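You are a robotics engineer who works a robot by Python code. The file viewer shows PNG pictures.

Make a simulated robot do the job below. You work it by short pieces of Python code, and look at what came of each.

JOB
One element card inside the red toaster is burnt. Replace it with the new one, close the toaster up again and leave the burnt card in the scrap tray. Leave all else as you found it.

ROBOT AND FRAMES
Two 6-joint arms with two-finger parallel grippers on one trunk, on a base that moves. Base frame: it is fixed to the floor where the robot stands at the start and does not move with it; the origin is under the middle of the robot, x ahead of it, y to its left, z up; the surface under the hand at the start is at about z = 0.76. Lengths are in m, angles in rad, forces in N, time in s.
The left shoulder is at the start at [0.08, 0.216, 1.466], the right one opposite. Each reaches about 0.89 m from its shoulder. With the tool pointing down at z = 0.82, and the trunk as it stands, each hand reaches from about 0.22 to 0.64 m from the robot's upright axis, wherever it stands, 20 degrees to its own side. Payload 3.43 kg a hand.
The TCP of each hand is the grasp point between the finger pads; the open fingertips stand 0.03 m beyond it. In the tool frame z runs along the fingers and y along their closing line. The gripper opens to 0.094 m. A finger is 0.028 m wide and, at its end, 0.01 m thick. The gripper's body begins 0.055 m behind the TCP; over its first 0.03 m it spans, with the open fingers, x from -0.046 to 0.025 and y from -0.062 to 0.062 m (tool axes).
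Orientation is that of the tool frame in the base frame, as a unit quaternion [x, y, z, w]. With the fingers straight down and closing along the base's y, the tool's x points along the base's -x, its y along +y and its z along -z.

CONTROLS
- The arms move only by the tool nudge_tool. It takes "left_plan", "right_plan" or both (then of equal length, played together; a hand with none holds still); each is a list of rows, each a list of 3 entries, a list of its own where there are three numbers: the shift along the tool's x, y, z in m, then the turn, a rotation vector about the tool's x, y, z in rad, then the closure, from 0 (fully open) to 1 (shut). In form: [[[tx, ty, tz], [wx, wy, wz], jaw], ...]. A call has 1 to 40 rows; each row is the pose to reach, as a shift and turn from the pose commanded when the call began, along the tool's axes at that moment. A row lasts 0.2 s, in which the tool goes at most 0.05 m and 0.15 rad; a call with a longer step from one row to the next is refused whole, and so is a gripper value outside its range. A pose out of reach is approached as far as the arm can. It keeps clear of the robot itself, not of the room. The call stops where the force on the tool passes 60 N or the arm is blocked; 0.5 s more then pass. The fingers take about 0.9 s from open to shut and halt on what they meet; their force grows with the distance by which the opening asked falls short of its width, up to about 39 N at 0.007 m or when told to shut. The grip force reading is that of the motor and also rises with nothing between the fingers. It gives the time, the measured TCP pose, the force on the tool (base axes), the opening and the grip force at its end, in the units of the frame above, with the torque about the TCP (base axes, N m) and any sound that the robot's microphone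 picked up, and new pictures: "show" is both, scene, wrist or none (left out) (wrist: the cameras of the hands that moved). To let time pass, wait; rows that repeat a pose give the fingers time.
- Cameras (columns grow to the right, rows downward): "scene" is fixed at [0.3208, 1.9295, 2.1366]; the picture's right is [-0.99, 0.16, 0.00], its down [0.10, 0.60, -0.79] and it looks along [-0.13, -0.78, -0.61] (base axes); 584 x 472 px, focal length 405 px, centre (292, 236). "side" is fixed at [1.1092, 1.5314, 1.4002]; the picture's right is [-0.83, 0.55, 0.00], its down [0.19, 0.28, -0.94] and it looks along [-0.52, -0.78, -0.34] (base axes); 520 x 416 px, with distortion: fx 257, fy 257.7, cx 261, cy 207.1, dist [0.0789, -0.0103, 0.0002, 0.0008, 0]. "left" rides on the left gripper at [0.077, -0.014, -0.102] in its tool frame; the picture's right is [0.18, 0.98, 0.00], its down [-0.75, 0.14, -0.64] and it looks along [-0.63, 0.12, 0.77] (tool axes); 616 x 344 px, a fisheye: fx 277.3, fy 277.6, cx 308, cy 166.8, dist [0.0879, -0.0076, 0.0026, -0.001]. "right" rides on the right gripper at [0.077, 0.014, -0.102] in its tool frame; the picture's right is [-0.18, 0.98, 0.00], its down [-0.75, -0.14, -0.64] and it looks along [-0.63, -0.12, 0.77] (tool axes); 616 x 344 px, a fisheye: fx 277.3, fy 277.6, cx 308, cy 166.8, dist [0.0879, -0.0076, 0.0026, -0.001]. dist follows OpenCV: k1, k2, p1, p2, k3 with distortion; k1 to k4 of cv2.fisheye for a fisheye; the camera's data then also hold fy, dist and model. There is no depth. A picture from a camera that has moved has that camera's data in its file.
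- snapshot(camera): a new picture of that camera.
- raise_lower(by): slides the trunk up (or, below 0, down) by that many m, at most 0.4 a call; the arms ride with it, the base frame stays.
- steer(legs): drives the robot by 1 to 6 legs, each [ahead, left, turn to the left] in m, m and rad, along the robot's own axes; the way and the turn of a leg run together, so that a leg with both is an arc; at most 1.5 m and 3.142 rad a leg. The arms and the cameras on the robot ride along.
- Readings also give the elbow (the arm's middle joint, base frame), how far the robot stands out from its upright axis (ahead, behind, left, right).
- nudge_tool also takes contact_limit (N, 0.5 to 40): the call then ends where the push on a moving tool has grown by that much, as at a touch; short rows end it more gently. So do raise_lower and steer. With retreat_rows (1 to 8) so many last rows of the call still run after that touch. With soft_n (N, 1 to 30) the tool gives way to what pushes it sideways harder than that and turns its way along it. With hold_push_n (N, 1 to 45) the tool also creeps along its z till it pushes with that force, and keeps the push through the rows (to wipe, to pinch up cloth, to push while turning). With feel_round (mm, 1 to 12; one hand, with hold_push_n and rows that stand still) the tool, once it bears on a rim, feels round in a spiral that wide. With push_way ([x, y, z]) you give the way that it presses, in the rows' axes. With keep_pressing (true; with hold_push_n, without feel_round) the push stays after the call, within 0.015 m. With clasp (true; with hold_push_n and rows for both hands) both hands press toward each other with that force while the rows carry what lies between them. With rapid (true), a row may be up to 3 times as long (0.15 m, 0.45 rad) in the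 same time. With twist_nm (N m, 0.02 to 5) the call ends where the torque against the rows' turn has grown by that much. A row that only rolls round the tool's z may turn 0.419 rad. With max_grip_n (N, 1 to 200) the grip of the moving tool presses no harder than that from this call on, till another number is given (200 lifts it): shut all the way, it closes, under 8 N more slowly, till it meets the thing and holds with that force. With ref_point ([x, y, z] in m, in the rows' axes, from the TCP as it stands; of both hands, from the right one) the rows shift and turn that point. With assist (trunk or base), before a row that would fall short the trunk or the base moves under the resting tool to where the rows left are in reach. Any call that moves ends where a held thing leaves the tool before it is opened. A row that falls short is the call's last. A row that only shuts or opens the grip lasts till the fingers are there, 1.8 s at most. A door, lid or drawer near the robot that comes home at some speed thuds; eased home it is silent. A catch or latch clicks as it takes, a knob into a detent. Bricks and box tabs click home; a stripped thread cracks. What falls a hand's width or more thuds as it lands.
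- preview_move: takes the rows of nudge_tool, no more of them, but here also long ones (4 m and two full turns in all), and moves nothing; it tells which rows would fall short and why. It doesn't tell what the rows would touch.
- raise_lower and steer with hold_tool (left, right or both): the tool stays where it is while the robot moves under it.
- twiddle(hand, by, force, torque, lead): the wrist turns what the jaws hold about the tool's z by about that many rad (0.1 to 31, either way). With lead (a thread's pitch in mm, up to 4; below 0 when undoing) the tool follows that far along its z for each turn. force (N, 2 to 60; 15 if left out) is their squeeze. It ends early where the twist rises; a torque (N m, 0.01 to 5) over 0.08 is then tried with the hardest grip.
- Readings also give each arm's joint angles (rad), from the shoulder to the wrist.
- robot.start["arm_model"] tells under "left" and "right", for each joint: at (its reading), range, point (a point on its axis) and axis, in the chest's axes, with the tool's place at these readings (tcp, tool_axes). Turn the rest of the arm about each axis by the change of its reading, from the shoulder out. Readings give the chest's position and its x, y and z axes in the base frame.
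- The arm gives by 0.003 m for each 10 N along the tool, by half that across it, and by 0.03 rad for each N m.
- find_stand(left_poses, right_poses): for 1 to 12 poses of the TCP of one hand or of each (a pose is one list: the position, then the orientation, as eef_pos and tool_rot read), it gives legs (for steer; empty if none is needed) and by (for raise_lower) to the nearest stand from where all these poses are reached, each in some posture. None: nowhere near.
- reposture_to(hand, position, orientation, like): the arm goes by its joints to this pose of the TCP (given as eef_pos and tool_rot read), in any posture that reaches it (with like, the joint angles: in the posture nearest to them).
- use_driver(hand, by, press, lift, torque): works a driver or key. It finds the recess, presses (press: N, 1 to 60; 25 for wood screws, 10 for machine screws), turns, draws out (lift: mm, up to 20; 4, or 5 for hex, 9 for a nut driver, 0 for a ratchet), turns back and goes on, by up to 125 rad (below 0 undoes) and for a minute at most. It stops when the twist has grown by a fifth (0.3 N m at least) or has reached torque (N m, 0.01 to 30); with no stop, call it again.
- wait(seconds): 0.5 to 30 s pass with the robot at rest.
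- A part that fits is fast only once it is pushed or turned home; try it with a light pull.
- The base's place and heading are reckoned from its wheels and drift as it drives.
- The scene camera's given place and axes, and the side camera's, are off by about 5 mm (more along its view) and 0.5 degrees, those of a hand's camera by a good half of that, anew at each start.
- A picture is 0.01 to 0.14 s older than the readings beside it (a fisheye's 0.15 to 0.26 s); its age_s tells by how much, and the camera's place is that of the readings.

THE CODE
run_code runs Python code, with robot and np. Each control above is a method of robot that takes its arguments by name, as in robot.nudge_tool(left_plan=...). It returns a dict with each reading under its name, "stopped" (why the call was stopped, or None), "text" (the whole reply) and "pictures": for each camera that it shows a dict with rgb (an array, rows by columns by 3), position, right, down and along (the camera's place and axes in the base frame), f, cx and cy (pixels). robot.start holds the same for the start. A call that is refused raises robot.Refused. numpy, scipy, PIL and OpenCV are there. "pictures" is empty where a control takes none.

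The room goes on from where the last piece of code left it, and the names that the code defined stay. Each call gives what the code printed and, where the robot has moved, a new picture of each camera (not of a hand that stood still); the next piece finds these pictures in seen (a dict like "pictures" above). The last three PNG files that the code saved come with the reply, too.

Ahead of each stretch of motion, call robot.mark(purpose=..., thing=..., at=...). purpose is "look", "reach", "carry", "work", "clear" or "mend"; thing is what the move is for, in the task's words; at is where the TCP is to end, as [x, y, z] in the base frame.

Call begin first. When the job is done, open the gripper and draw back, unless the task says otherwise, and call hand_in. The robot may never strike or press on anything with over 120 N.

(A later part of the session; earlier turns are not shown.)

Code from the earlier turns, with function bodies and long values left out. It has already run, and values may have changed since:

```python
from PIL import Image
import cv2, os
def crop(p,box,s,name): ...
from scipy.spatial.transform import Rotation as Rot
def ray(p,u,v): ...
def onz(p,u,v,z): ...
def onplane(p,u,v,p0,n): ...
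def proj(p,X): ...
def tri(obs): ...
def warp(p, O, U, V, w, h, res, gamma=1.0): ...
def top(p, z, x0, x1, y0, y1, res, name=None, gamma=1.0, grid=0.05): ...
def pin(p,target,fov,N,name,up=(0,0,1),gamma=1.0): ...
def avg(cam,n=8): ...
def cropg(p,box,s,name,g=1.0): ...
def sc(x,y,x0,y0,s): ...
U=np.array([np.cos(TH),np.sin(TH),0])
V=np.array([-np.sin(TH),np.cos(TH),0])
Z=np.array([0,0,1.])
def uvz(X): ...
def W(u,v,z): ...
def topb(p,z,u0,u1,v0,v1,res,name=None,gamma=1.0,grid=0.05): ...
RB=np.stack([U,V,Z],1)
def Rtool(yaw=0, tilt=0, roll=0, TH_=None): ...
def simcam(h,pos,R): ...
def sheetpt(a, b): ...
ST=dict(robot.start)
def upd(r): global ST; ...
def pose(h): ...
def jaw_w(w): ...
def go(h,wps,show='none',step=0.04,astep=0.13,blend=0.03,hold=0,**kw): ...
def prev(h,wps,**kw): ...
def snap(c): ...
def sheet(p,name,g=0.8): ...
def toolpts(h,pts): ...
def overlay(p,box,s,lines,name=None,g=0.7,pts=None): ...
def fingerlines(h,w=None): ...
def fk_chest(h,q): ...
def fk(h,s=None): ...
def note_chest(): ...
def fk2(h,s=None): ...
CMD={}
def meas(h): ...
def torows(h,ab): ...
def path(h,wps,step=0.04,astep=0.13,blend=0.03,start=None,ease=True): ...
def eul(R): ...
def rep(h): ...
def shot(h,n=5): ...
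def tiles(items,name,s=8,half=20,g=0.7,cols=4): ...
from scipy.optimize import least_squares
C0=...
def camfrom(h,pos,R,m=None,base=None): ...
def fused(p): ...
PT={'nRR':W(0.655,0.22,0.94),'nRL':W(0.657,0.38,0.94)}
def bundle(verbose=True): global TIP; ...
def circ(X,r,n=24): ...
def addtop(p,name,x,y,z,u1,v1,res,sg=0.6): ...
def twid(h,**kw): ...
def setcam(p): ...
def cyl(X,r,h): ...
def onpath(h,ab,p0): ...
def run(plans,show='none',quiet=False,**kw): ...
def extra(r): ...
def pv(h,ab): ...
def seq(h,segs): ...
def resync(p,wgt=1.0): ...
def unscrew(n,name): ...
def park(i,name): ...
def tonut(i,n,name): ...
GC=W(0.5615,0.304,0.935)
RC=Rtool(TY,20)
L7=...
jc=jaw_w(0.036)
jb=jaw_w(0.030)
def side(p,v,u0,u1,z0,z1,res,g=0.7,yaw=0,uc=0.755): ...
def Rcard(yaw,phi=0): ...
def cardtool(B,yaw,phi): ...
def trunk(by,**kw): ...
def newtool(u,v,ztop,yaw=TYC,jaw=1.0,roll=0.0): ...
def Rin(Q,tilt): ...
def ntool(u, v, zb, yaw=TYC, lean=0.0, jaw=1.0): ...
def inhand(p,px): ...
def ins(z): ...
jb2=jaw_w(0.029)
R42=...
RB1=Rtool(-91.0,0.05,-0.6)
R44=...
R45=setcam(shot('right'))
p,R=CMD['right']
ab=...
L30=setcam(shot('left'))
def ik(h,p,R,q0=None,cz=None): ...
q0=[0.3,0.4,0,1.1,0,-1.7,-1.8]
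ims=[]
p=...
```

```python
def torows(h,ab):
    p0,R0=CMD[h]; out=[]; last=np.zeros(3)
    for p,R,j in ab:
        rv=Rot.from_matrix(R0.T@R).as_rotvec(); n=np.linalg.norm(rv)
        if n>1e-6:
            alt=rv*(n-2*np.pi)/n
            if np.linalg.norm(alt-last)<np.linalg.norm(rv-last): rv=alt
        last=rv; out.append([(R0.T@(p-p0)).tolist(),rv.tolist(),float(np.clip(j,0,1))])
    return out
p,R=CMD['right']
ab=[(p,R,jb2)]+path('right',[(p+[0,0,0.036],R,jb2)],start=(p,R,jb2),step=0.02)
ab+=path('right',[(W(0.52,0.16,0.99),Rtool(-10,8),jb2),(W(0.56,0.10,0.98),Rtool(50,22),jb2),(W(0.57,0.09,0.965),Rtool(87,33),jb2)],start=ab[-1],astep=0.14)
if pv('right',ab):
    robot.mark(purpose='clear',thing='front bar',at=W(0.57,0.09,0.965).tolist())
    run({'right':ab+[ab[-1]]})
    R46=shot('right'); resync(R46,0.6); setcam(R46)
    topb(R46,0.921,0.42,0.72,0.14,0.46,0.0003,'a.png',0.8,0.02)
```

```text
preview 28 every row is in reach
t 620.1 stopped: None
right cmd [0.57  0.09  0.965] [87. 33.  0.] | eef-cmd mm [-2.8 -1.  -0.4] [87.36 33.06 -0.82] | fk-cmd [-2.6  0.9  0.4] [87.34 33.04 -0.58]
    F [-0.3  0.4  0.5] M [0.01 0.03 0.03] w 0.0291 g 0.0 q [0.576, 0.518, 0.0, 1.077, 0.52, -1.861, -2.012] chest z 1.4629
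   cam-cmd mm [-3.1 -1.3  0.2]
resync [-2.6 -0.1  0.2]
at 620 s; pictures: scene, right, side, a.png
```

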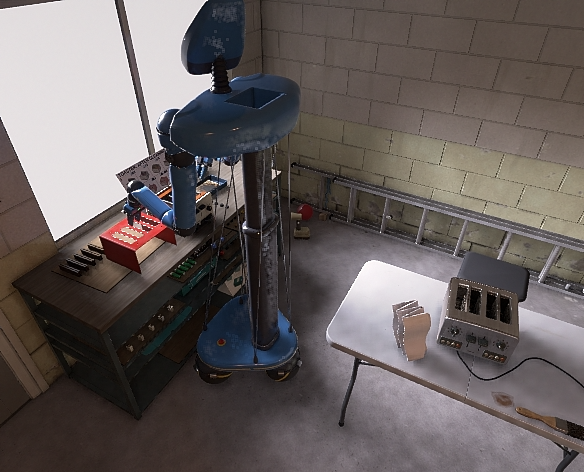

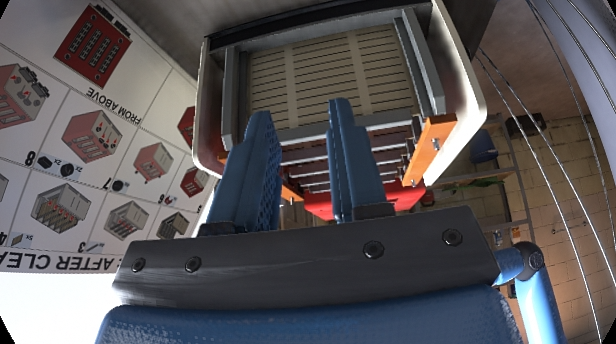

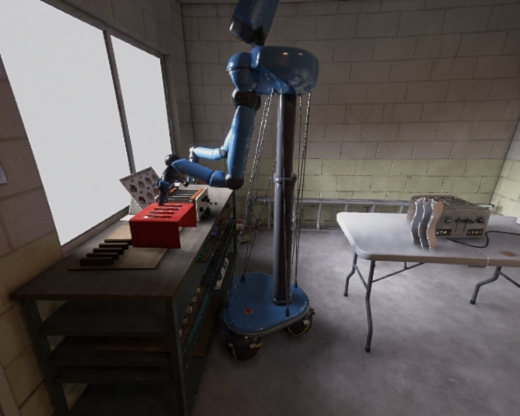

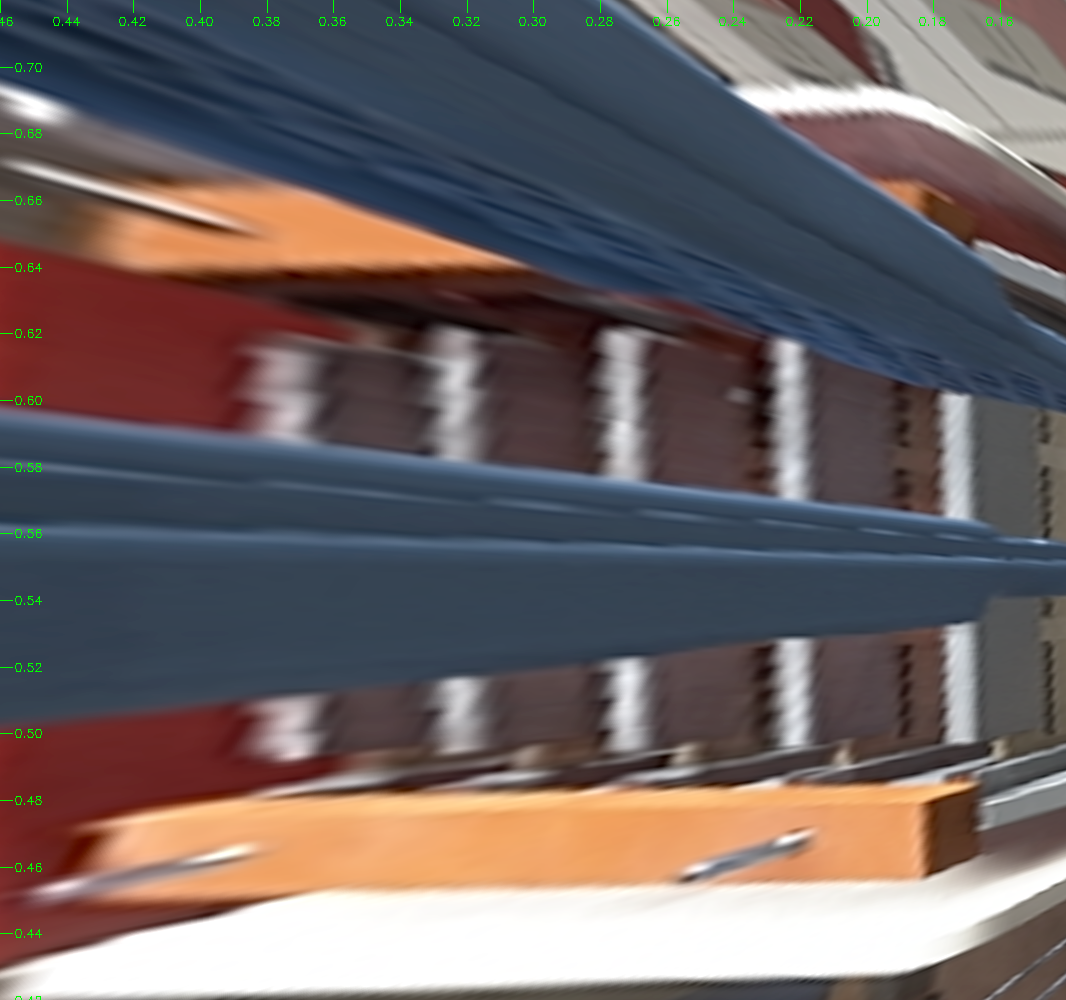

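```python
robot.mark(purpose='reach',thing='toaster cover, by its middle rib',at=W(0.5498,0.639,0.932).tolist())
G=W(0.5498,0.639,0.9315)
go('left',[(G+[0,0,0.03],RC,jaw_w(0.034)),(G,RC,jaw_w(0.034))],step=0.012,contact_limit=6)
if not ST['stopped']:
    run({'left':[(G,RC,1.0)]},max_grip_n=200)
    L31=shot('left'); resync(L31,0.5); setcam(L31)
    robot.mark(purpose='carry',thing='toaster cover back onto the toaster',at=GC.tolist())
    go('left',[(G+[0,0,0.03],RC,1)],step=0.012,hold=1)
    L32=setcam(shot('left'))
    def coverview(p,res=0.0002):
        q=camfrom('left',GC,RC,base=p); return topb(q,0.9225,0.46,0.70,0.19,0.42,res,None,0.8,0.01)
    Image.fromarray(np.hstack([coverview(L7,0.0003),coverview(L32,0.0003)])).save('a.png')
    Image.fromarray(np.dstack([L7['rgb'][...,1],L32['rgb'][...,1],L32['rgb'][...,1]])).resize((1232,688),Image.BICUBIC).save('b.png')
```

```text
t 622.7 stopped: None
left cmd [0.5498 0.639  0.9315] [-0.7 20.  -0. ] | eef-cmd mm [ 0.7 -1.2 -0.9] [-0.58 19.99  0.15] | fk-cmd [ 0.6 -1.6  0.4] [-0.57 20.06  0.03]
    F [0.  0.8 0. ] M [0.01 0.01 0.01] w 0.0338 g 0.0 q [-0.166, 0.04, 0.0, 1.716, -0.054, -1.41, 0.154] chest z 1.4629
t 623.5 stopped: None
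left cmd [0.5498 0.639  0.9315] [-0.7 20.  -0. ] | eef-cmd mm [ 0.8 -1.  -1.2] [-0.58 19.99  0.15] | fk-cmd [ 0.6 -1.2  0.4] [-0.59 20.08  0.15]
    F [ 0.3  0.4 -0.3] M [-0.01  0.03 -0.02] w 0.0198 g 39.2 q [-0.166, 0.04, 0.0, 1.716, -0.056, -1.41, 0.154] chest z 1.4629
   cam-cmd mm [ 1.4 -1.7 -0.3]
resync [ 0.9 -1.2 -0.1]
t 624.6 stopped: None
left cmd [0.5498 0.639  0.9615] [-0.7 20.  -0. ] | eef-cmd mm [ 1.  -1.1 -0. ] [-0.57 19.88  0.11] | fk-cmd [ 0.1 -0.5  0.6] [-0.58 19.94  0.12]
    F [ 0.3  0.3 -4.9] M [-0.01  0.    0.  ] w 0.0198 g 38.4 q [-0.164, 0.049, 0.0, 1.801, -0.054, -1.506, 0.147] chest z 1.4629
   cam-cmd mm [-0.2 -2.7 -0.2]
at 625 s; pictures: scene, left, side, a.png, b.png
```

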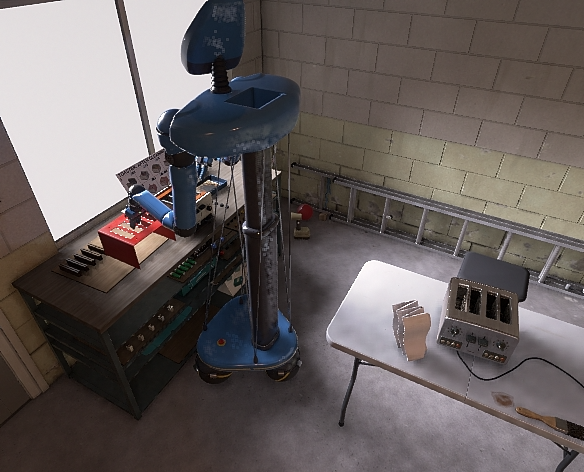

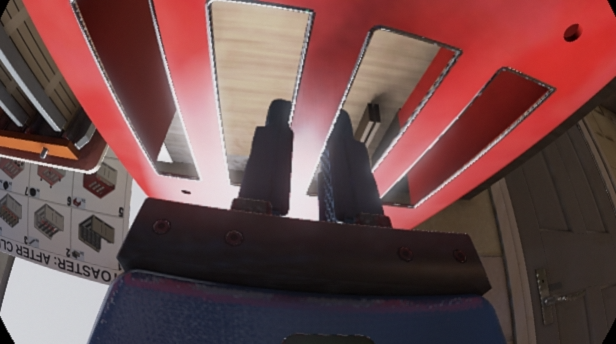

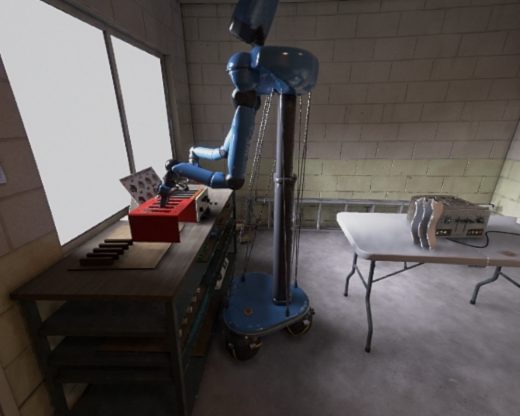

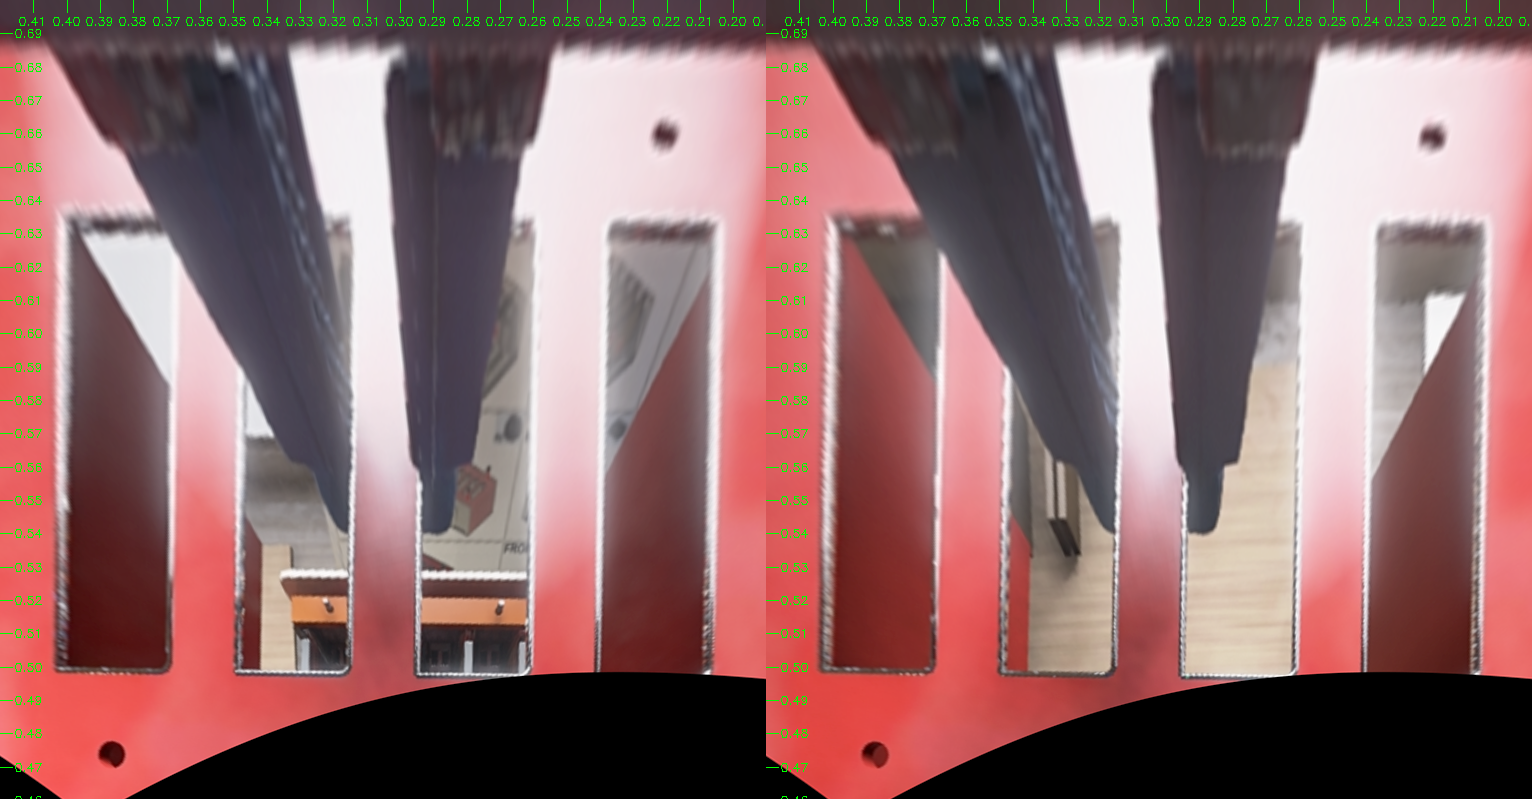

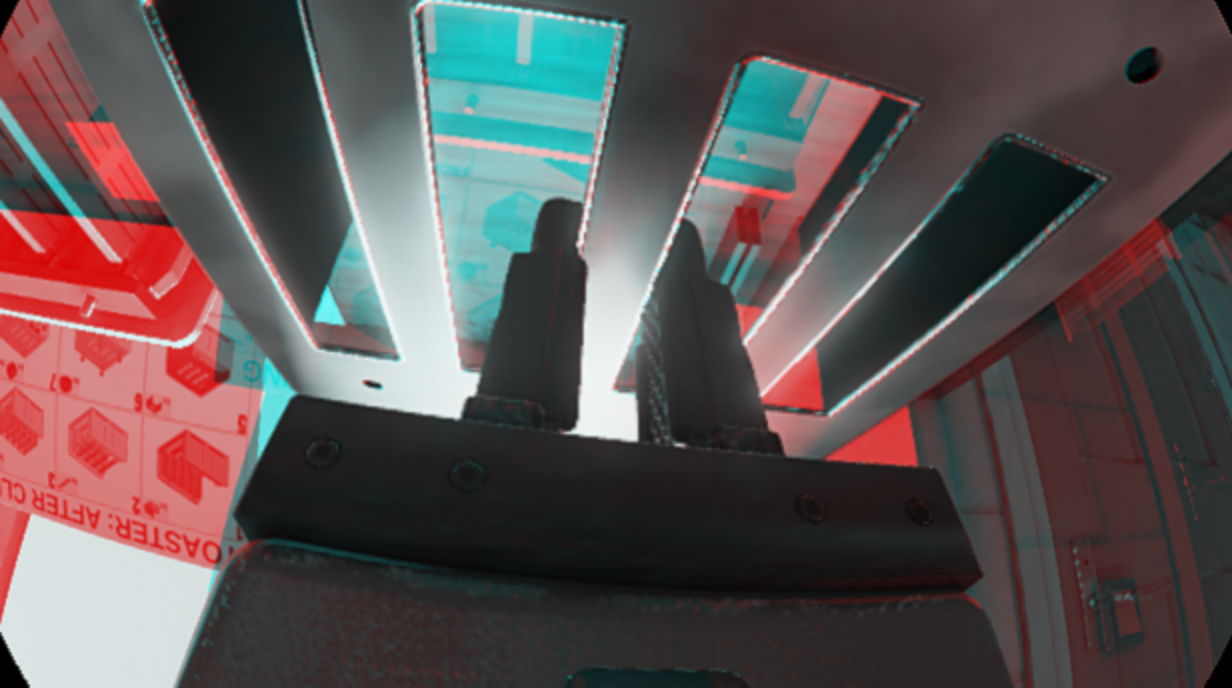

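```python
CU,CV=0.5622,0.3038
ab=path('left',[(W(0.553,0.635,1.11),RC,1),(W(0.56,0.33,1.118),RC,1),(W(CU,CV,1.11),RC,1),(W(CU,CV,1.09),RC,1)],step=0.025,blend=0.012); ab+=[ab[-1]]*2
if pv('left',ab):
    run({'left':ab})
    L33=shot('left'); resync(L33,0.7); setcam(L33); R47=setcam(shot('right',8)); fp,fR=fused(L33); print(uvz(fp),eul(fR))
    def side2(p,v,u0,u1,z0,z1,res,g=0.7):
        im=warp(p,W(u1,v,z1),-U,-Z,u1-u0,z1-z0,res,g).copy()
        for x in np.arange(np.ceil(u0/0.01)*0.01,u1,0.01):
            c=int(round((u1-x)/res)); cv2.line(im,(c,0),(c,12),(0,255,0),1); cv2.putText(im,'%.2f'%x,(c-15,25),0,0.4,(0,255,0),1)
        for y in np.arange(np.ceil(z0/0.01)*0.01,z1,0.01):
            r=int(round((z1-y)/res)); cv2.line(im,(0,r),(12,r),(0,255,0),1); cv2.putText(im,'%.2f'%y,(14,r+4),0,0.4,(0,255,0),1)
        return im
    Image.fromarray(side2(R47,0.174,0.42,0.71,0.76,0.98,0.0002)).save('a.png')
    cropg(avg('side',6),(135,145,225,235),10,'b.png',0.7)
```

```text
preview 24 every row is in reach
t 630.3 stopped: None
left cmd [0.5622 0.3038 1.09  ] [-0.7 20.  -0. ] | eef-cmd mm [-0.4  0.8 -1.2] [-0.56 20.03  0.03] | fk-cmd [-0.3  0.9  0.2] [-0.6  19.97  0.09]
    F [-0.4 -0.2 -4.4] M [0.   0.05 0.02] w 0.0198 g 38.8 q [-0.808, 0.616, 0.0, 1.37, -0.251, -1.733, 0.724] chest z 1.4629
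   cam-cmd mm [ 0.4 -0.1 -0.5]
resync [-0.2  0.7 -0.4]
   cam-cmd mm [-1.3 -0.1  0.4]
[0.562  0.3045 1.0897] [-0.61 19.99  0.06]
at 630 s; pictures: scene, left, side, a.png, b.png
```

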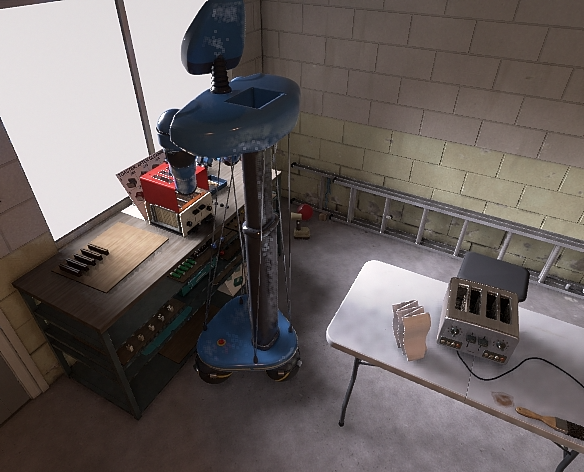

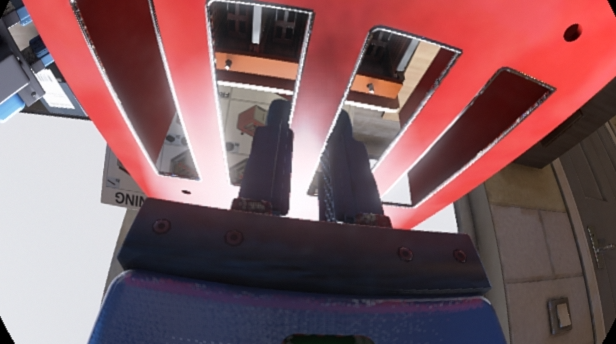

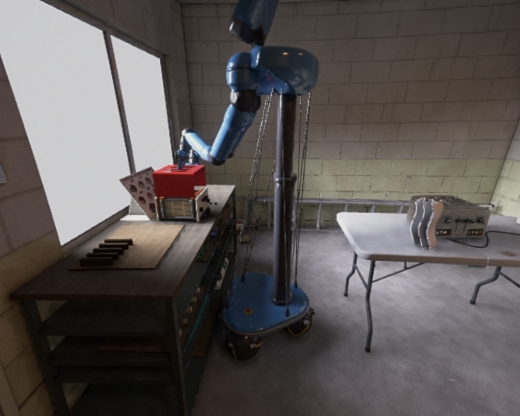

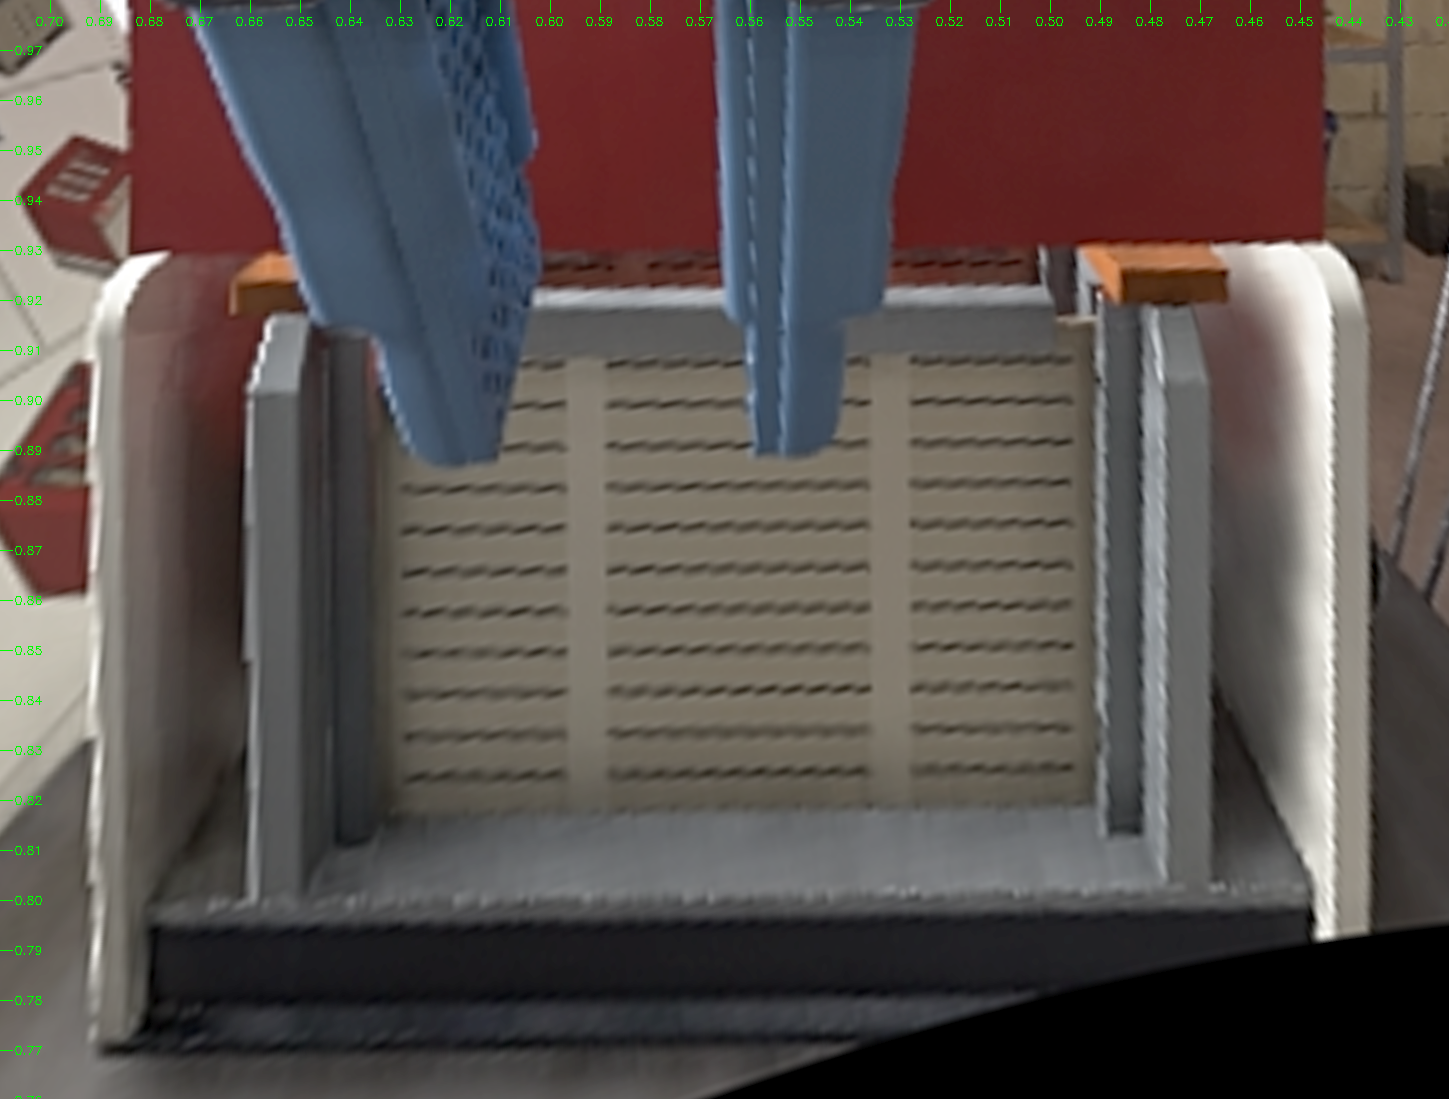

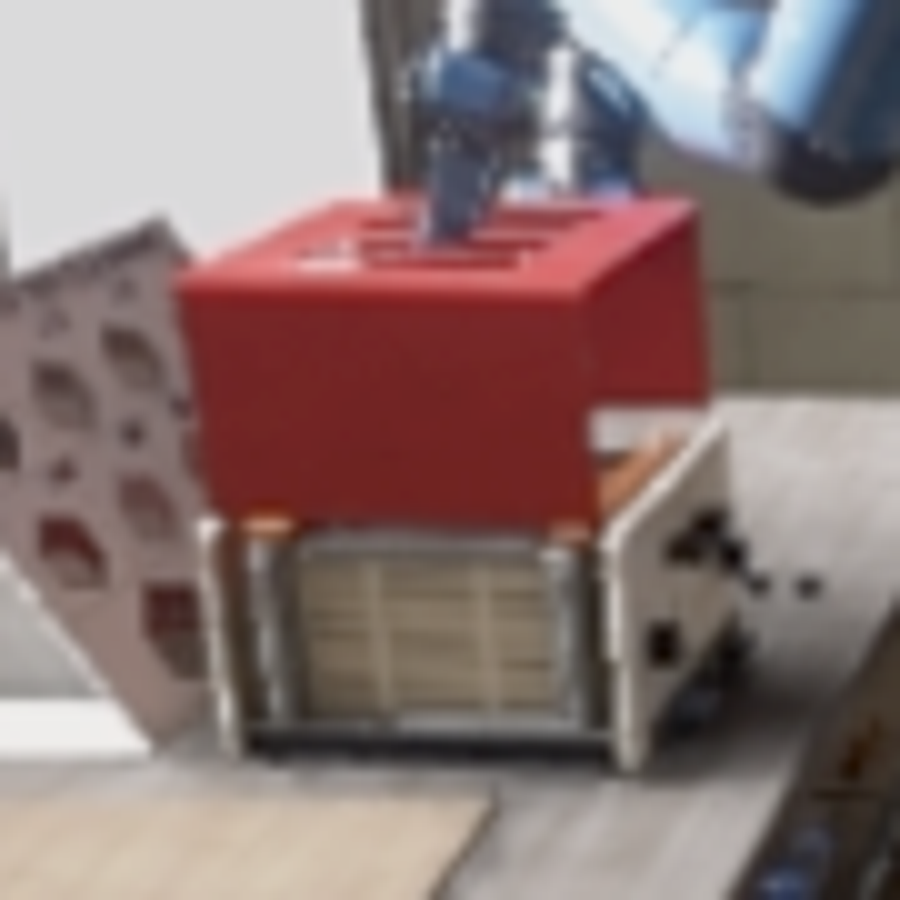

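```python
go('left',[(W(0.562,0.3041,0.930),RC,1)],step=0.006,contact_limit=6)
L34=setcam(shot('left')); R48=setcam(shot('right',6)); fp,fR=fused(L34); print(uvz(fp),eul(fR))
Image.fromarray(side2(R48,0.174,0.42,0.71,0.76,0.98,0.0003)).save('a.png')
```

```text
t 637.6 stopped: stopped in row 28 (left hand): the force on the tool changed by as much as was asked; the commanded pose now lies on the row's line, as far along as the tool got
left cmd [0.562  0.3041 0.9347] [-0.7 20.   0. ] | eef-cmd mm [ 0.2  0.6 -0.1] [-0.56 20.03  0.03] | fk-cmd [-0.6  0.9  0.1] [-0.59 19.93  0.09]
    F [ 0.9 -0.6 -4.3] M [0.09 0.14 0.06] w 0.0198 g 39.1 q [-0.808, 0.579, 0.0, 0.944, -0.258, -1.285, 0.84] chest z 1.4626
   cam-cmd mm [-0.  -0.9  0.4]
   cam-cmd mm [-1.1 -0.3  0.2]
[0.5618 0.3045 0.9348] [-0.6  19.97  0.06]
at 638 s; pictures: scene, left, side, a.png
```

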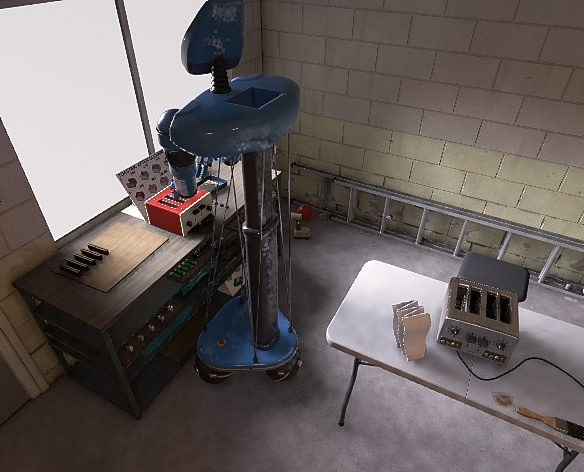

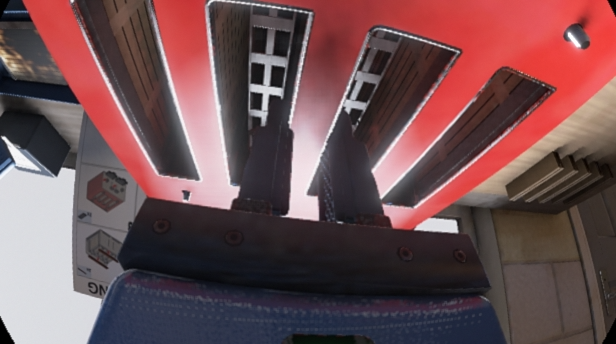

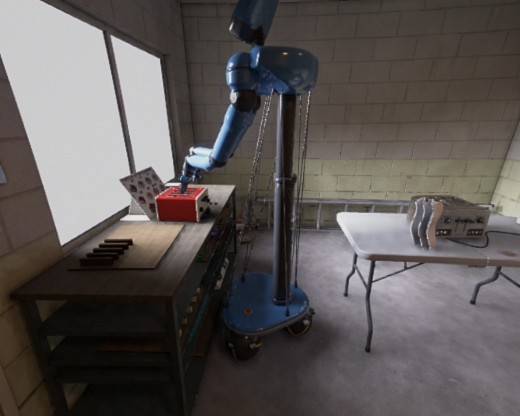

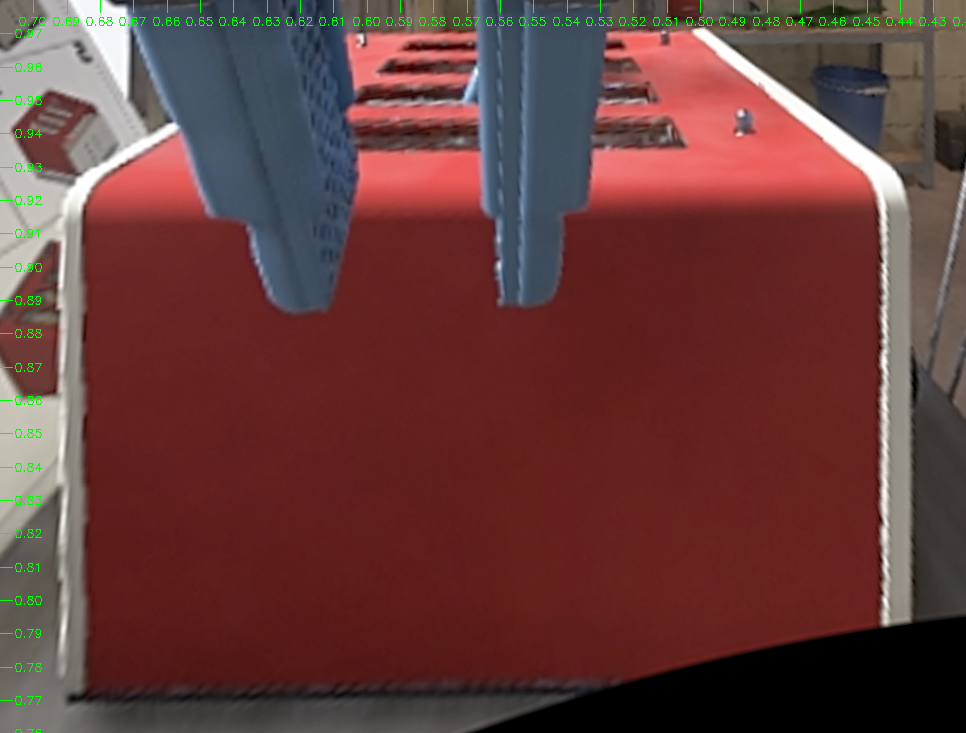

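```python
p,R=CMD['left']; p=p-[0,0,0.0007]
robot.mark(purpose='clear',thing='toaster cover',at=W(0.56,0.66,1.02).tolist())
run({'left':[(p,R,1.0),(p,R,jc)]+[(p,R,jc)]*2},quiet=True); rep('left')
abl=path('left',[(p+[0,0,0.055],R,jc),(W(0.56,0.45,1.01),Rtool(0,15),jc),(W(0.56,0.66,1.02),Rtool(0,10),jc)],step=0.03,blend=0.015)
NP=[(0.529,0.076),(0.490,0.0735),(0.4505,0.0735),(0.412,0.0745)]
jn=jaw_w(0.036)
abr=path('right',[(W(0.54,0.06,0.92),Rtool(30,8),jn),(W(*NP[0],0.87),Rtool(0,0),jn),(W(*NP[0],0.815),Rtool(0,0),jn)],step=0.03); abr+=[abr[-1]]*2
if ST['left_gripper_width']>0.03 and pv('left',abl) and pv('right',abr):
    robot.mark(purpose='reach',thing='first thumb nut on the bench',at=W(*NP[0],0.7925).tolist())
    run({'left':abl,'right':abr})
    R49=shot('right'); resync(R49,0.8); setcam(R49); print(uvz(fused(R49)[0]),eul(fused(R49)[1]))
    topb(R49,0.7793,NP[0][0]-0.06,NP[0][0]+0.03,0.035,0.115,0.0001,'a.png',0.6,0.01)
```

```text
left cmd [0.562  0.3041 0.934 ] [-0.7 20.   0. ] | eef-cmd mm [-1.1 -0.1  1. ] [-0.56 20.03  0.03] | fk-cmd [0.2 0.  1.5] [-0.57 19.96  0.03]
    F [-0.1 -0.5  0. ] M [-0.02 -0.02  0.03] w 0.0354 g 0.0 q [-0.808, 0.583, 0.0, 0.937, -0.258, -1.281, 0.841] chest z 1.4633
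preview 15 every row is in reach
preview 18 every row is in reach
t 643.4 stopped: None
left cmd [0.56 0.66 1.02] [-0. 10.  0.] | eef-cmd mm [-1.4 -2.1 -0.7] [-0.12 10.12  0.09] | fk-cmd [-0.8 -1.1 -0. ] [ 0.01 10.19  0.06]
    F [-0.6  0.9  0.1] M [0.02 0.01 0.  ] w 0.0354 g 0.0 q [-0.099, 0.201, 0.0, 1.824, -0.019, -1.848, 0.091] chest z 1.4633
right cmd [0.529 0.076 0.815] [-0. -0.  0.] | eef-cmd mm [1.5 1.2 1.7] [-0.22  0.76 -0.11] | fk-cmd [2.3 1.9 2.6] [ 0.01  0.79 -0.06]
    F [ 0.  -0.4 -0.5] M [-0.01 -0.02 -0.02] w 0.0349 g 0.1 q [0.431, 0.337, 0.0, 0.995, 0.005, -1.319, -0.431] chest z 1.4633
   cam-cmd mm [0.2 0.5 0.1]
resync [1.9 1.3 2. ]
[0.5308 0.0773 0.8169] [-0.06  0.61 -0.06]
at 643 s; pictures: scene, right, left, side, a.png
```

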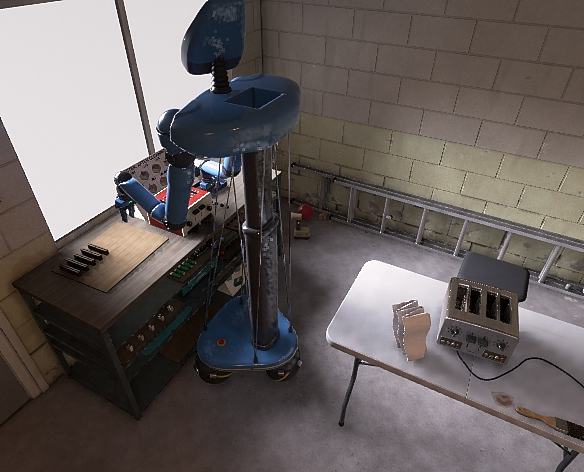

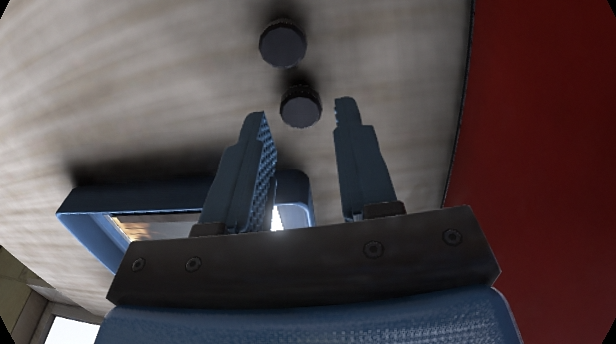

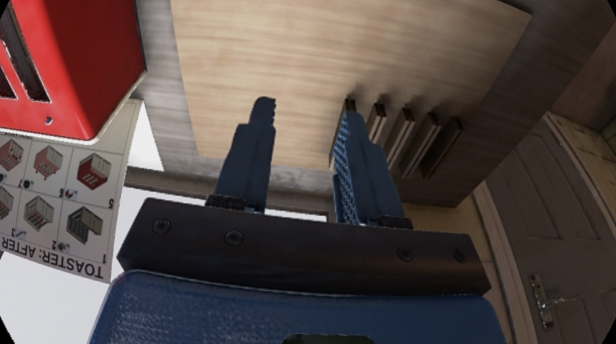

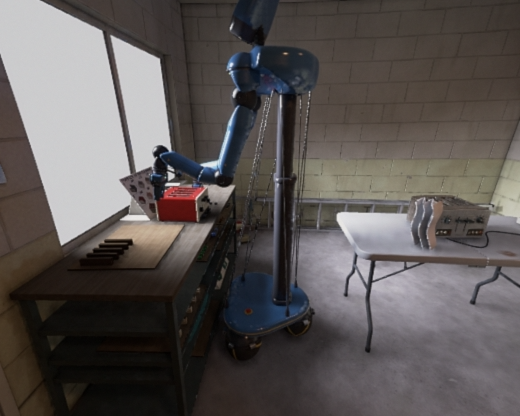

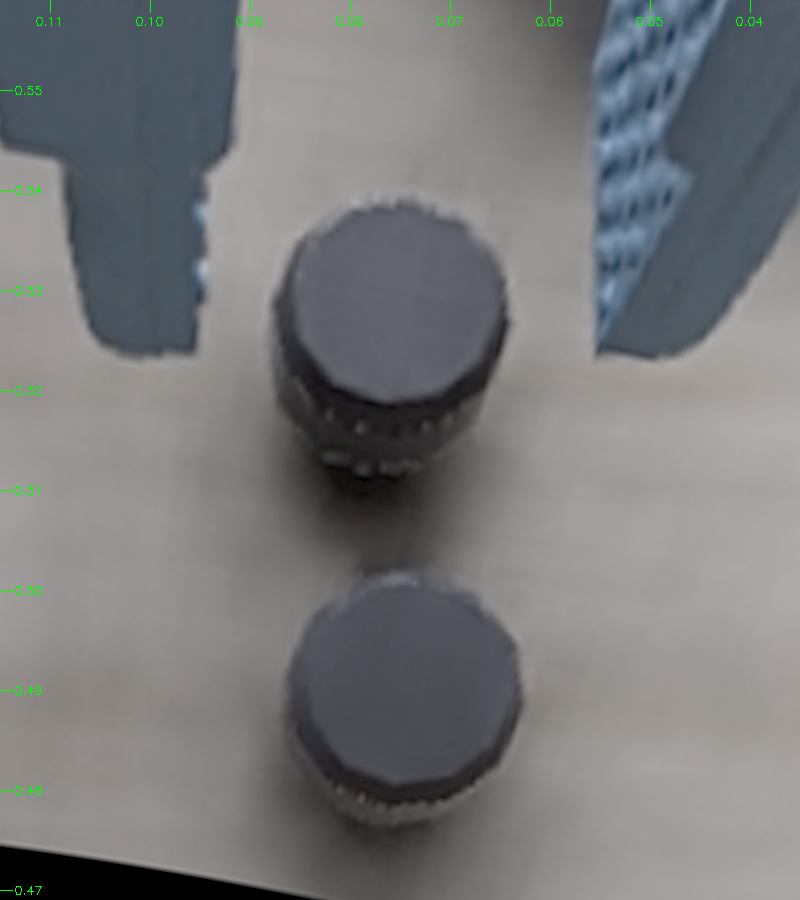

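```python
def resyncR(p,wgt=1.0):
    h=p['hand']; f,F=fk2(h); e,E=p['eef']; Rr=p['raw'][1]@C0[h].T
    R=Rot.from_matrix([F,E,Rr]).mean(weights=[2,1,1]).as_matrix(); c,C=CMD[h]
    d=Rot.from_matrix(R@C.T).as_rotvec(); CMD[h]=(c,Rot.from_rotvec(wgt*d).as_matrix()@C); p['cmd']=(p['cmd'][0],CMD[h][1].copy()); print('resyncR deg',np.degrees(RB.T@d).round(2))
resyncR(R49,0.9); setcam(R49)
def nutin(p,guess):
    # nut top centre in the tool frame, for a top at the given world z
    fp,fR=fused(p); return fR.T@(guess-fp)
R0_=Rtool(0,0)
G=W(0.5288,0.0752,0.7925)
go('right',[(G+[0,0,0.015],R0_,jn),(G,R0_,jn)],step=0.007,blend=0.004,hold=1)
R50=shot('right'); resync(R50,0.5); setcam(R50); print(uvz(fused(R50)[0]),eul(fused(R50)[1]))
topb(R50,0.7793,NP[0][0]-0.06,NP[0][0]+0.03,0.035,0.115,0.0001,'a.png',0.6,0.01)
```

```text
resyncR deg [-0.07 -0.76 -0.07]
t 644.7 stopped: None
right cmd [0.5288 0.0752 0.7925] [-0. -0.  0.] | eef-cmd mm [-0.8 -0.7 -0.7] [-0.22  0.36 -0.36] | fk-cmd [-0.4 -0.  -0.5] [-0.05  0.26 -0.24]
    F [ 0.3 -0.5  0.2] M [-0.02 -0.    0.01] w 0.0349 g 0.0 q [0.436, 0.38, 0.0, 0.841, -0.002, -1.215, -0.433] chest z 1.4633
   cam-cmd mm [-1.7  0.3 -2. ]
resync [-0.7 -0.3 -0.8]
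[0.5281 0.075  0.7918] [-0.08  0.23 -0.23]
at 645 s; pictures: scene, right, side, a.png
```

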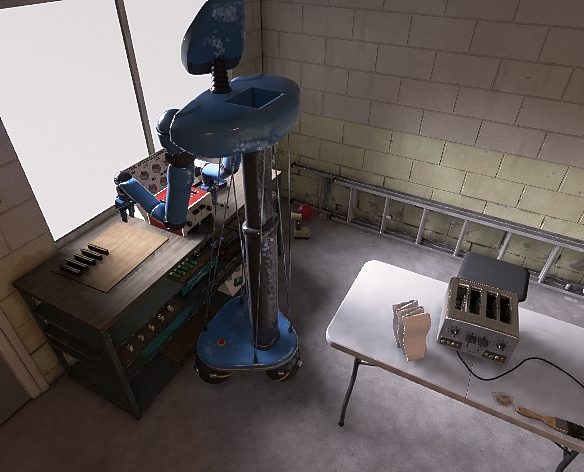

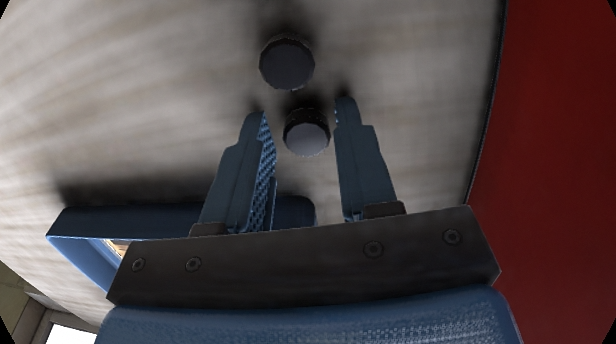

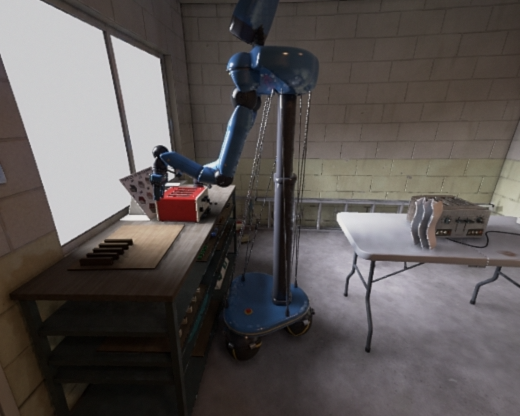

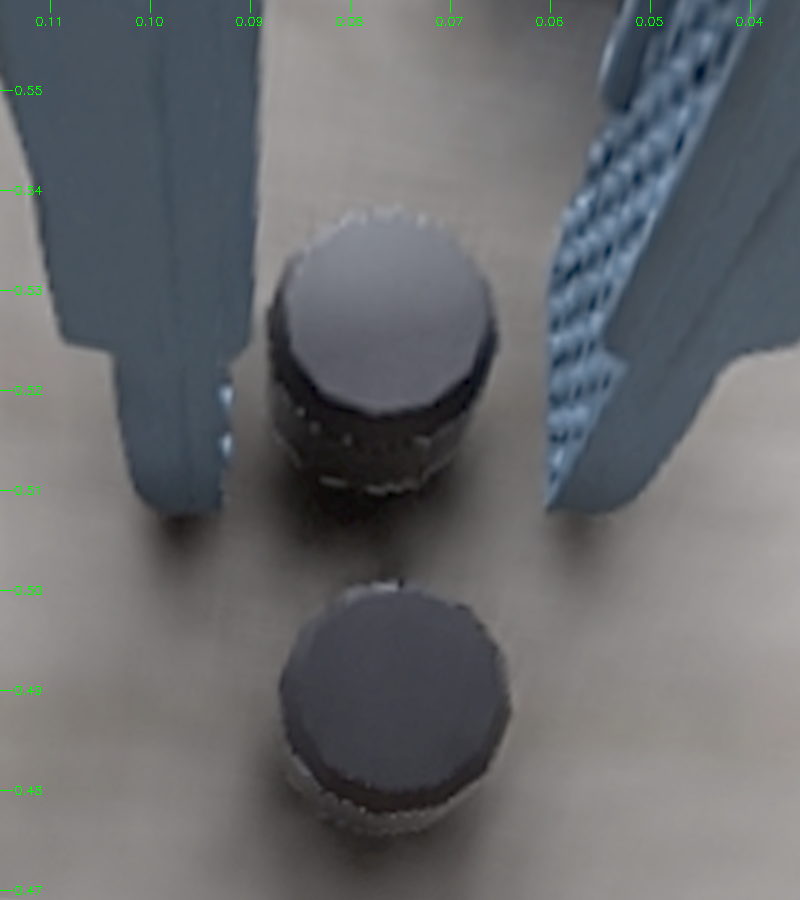

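```python
def takenut(v_adj=0.0):
    p,R=CMD['right']
    run({'right':[(p+v_adj*V,R,1.0)]},max_grip_n=20)
    return setcam(shot('right'))
def tostud(n,name,yaw=0):
    robot.mark(purpose='carry',thing='thumb nut to the '+name+' stud',at=W(n[0],n[1],0.958).tolist())
    c=uvz(CMD['right'][0]); Ry=Rtool(yaw,0)
    ab=path('right',[(W(c[0],c[1],0.86),R0_,1),(W(c[0]+0.3*(n[0]-c[0]),0.09,0.995),Ry,1),(W(n[0],n[1],0.995),Ry,1)],step=0.03,blend=0.02); ab+=[ab[-1]]*2
    if not pv('right',ab): return None
    run({'right':ab})
    p=shot('right'); resync(p,0.8); resyncR(p,0.5); setcam(p); print(uvz(fused(p)[0]),eul(fused(p)[1]))
    return p
def studview(p,n,name):
    a=topb(p,0.9237,n[0]-0.025,n[0]+0.025,n[1]-0.025,n[1]+0.025,0.00008,None,0.7,0.01)
    X=W(n[0],n[1],0.9237); uv=proj(p,X).astype(int)
    b=overlay(p,(uv[0]-31,uv[1]-21,uv[0]+31,uv[1]+41),10,[circ(X,0.0025),circ(X+[0,0,0.0078],0.0025)])
    Image.fromarray(np.hstack([a[:620],b[:620]])).save(name)
R51=takenut(0.0008)
n=uvz(PT['nRR']); R52=tostud(n,'rear right')
studview(R52,n,'a.png')
Image.fromarray(np.hstack([cropg(R51,(260,90,350,180),7,None,0.6),cropg(R52,(260,90,350,180),7,None,0.6)])).save('b.png')
```

```text
t 646.1 stopped: None
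right cmd [0.5284 0.0759 0.7921] [-0. -0.  0.] | eef-cmd mm [ 0.5 -1.1 -1.6] [-0.12 -0.07  0.22] | fk-cmd [-0.7 -0.3 -1.2] [-0.09 -0.09  0.22]
    F [0.5 0.2 0.2] M [ 0.02  0.02 -0.03] w 0.024 g 19.0 q [0.438, 0.387, 0.0, 0.826, 0.003, -1.216, -0.436] chest z 1.4633
   cam-cmd mm [-0.5 -0.4 -2. ]
preview 16 every row is in reach
t 649.4 stopped: None
right cmd [0.6578 0.2224 0.995 ] [-0. -0.  0.] | eef-cmd mm [ 1.2  0.6 -2.5] [-0.12 -0.22 -0.07] | fk-cmd [ 0.6  0.5 -0.4] [-0.12 -0.13 -0.16]
    F [ 0.5 -0.   0.4] M [-0.04 -0.02 -0.01] w 0.024 g 19.7 q [0.082, 0.569, 0.0, 1.185, -0.003, -1.756, -0.079] chest z 1.4633
   cam-cmd mm [ 0.4 -0.4 -3.1]
resync [ 0.6  0.2 -1.7]
resyncR deg [-0.15  0.17 -0.13]
[0.6584 0.2226 0.9934] [-0.11 -0.15 -0.13]
at 649 s; pictures: scene, right, side, a.png, b.png
```

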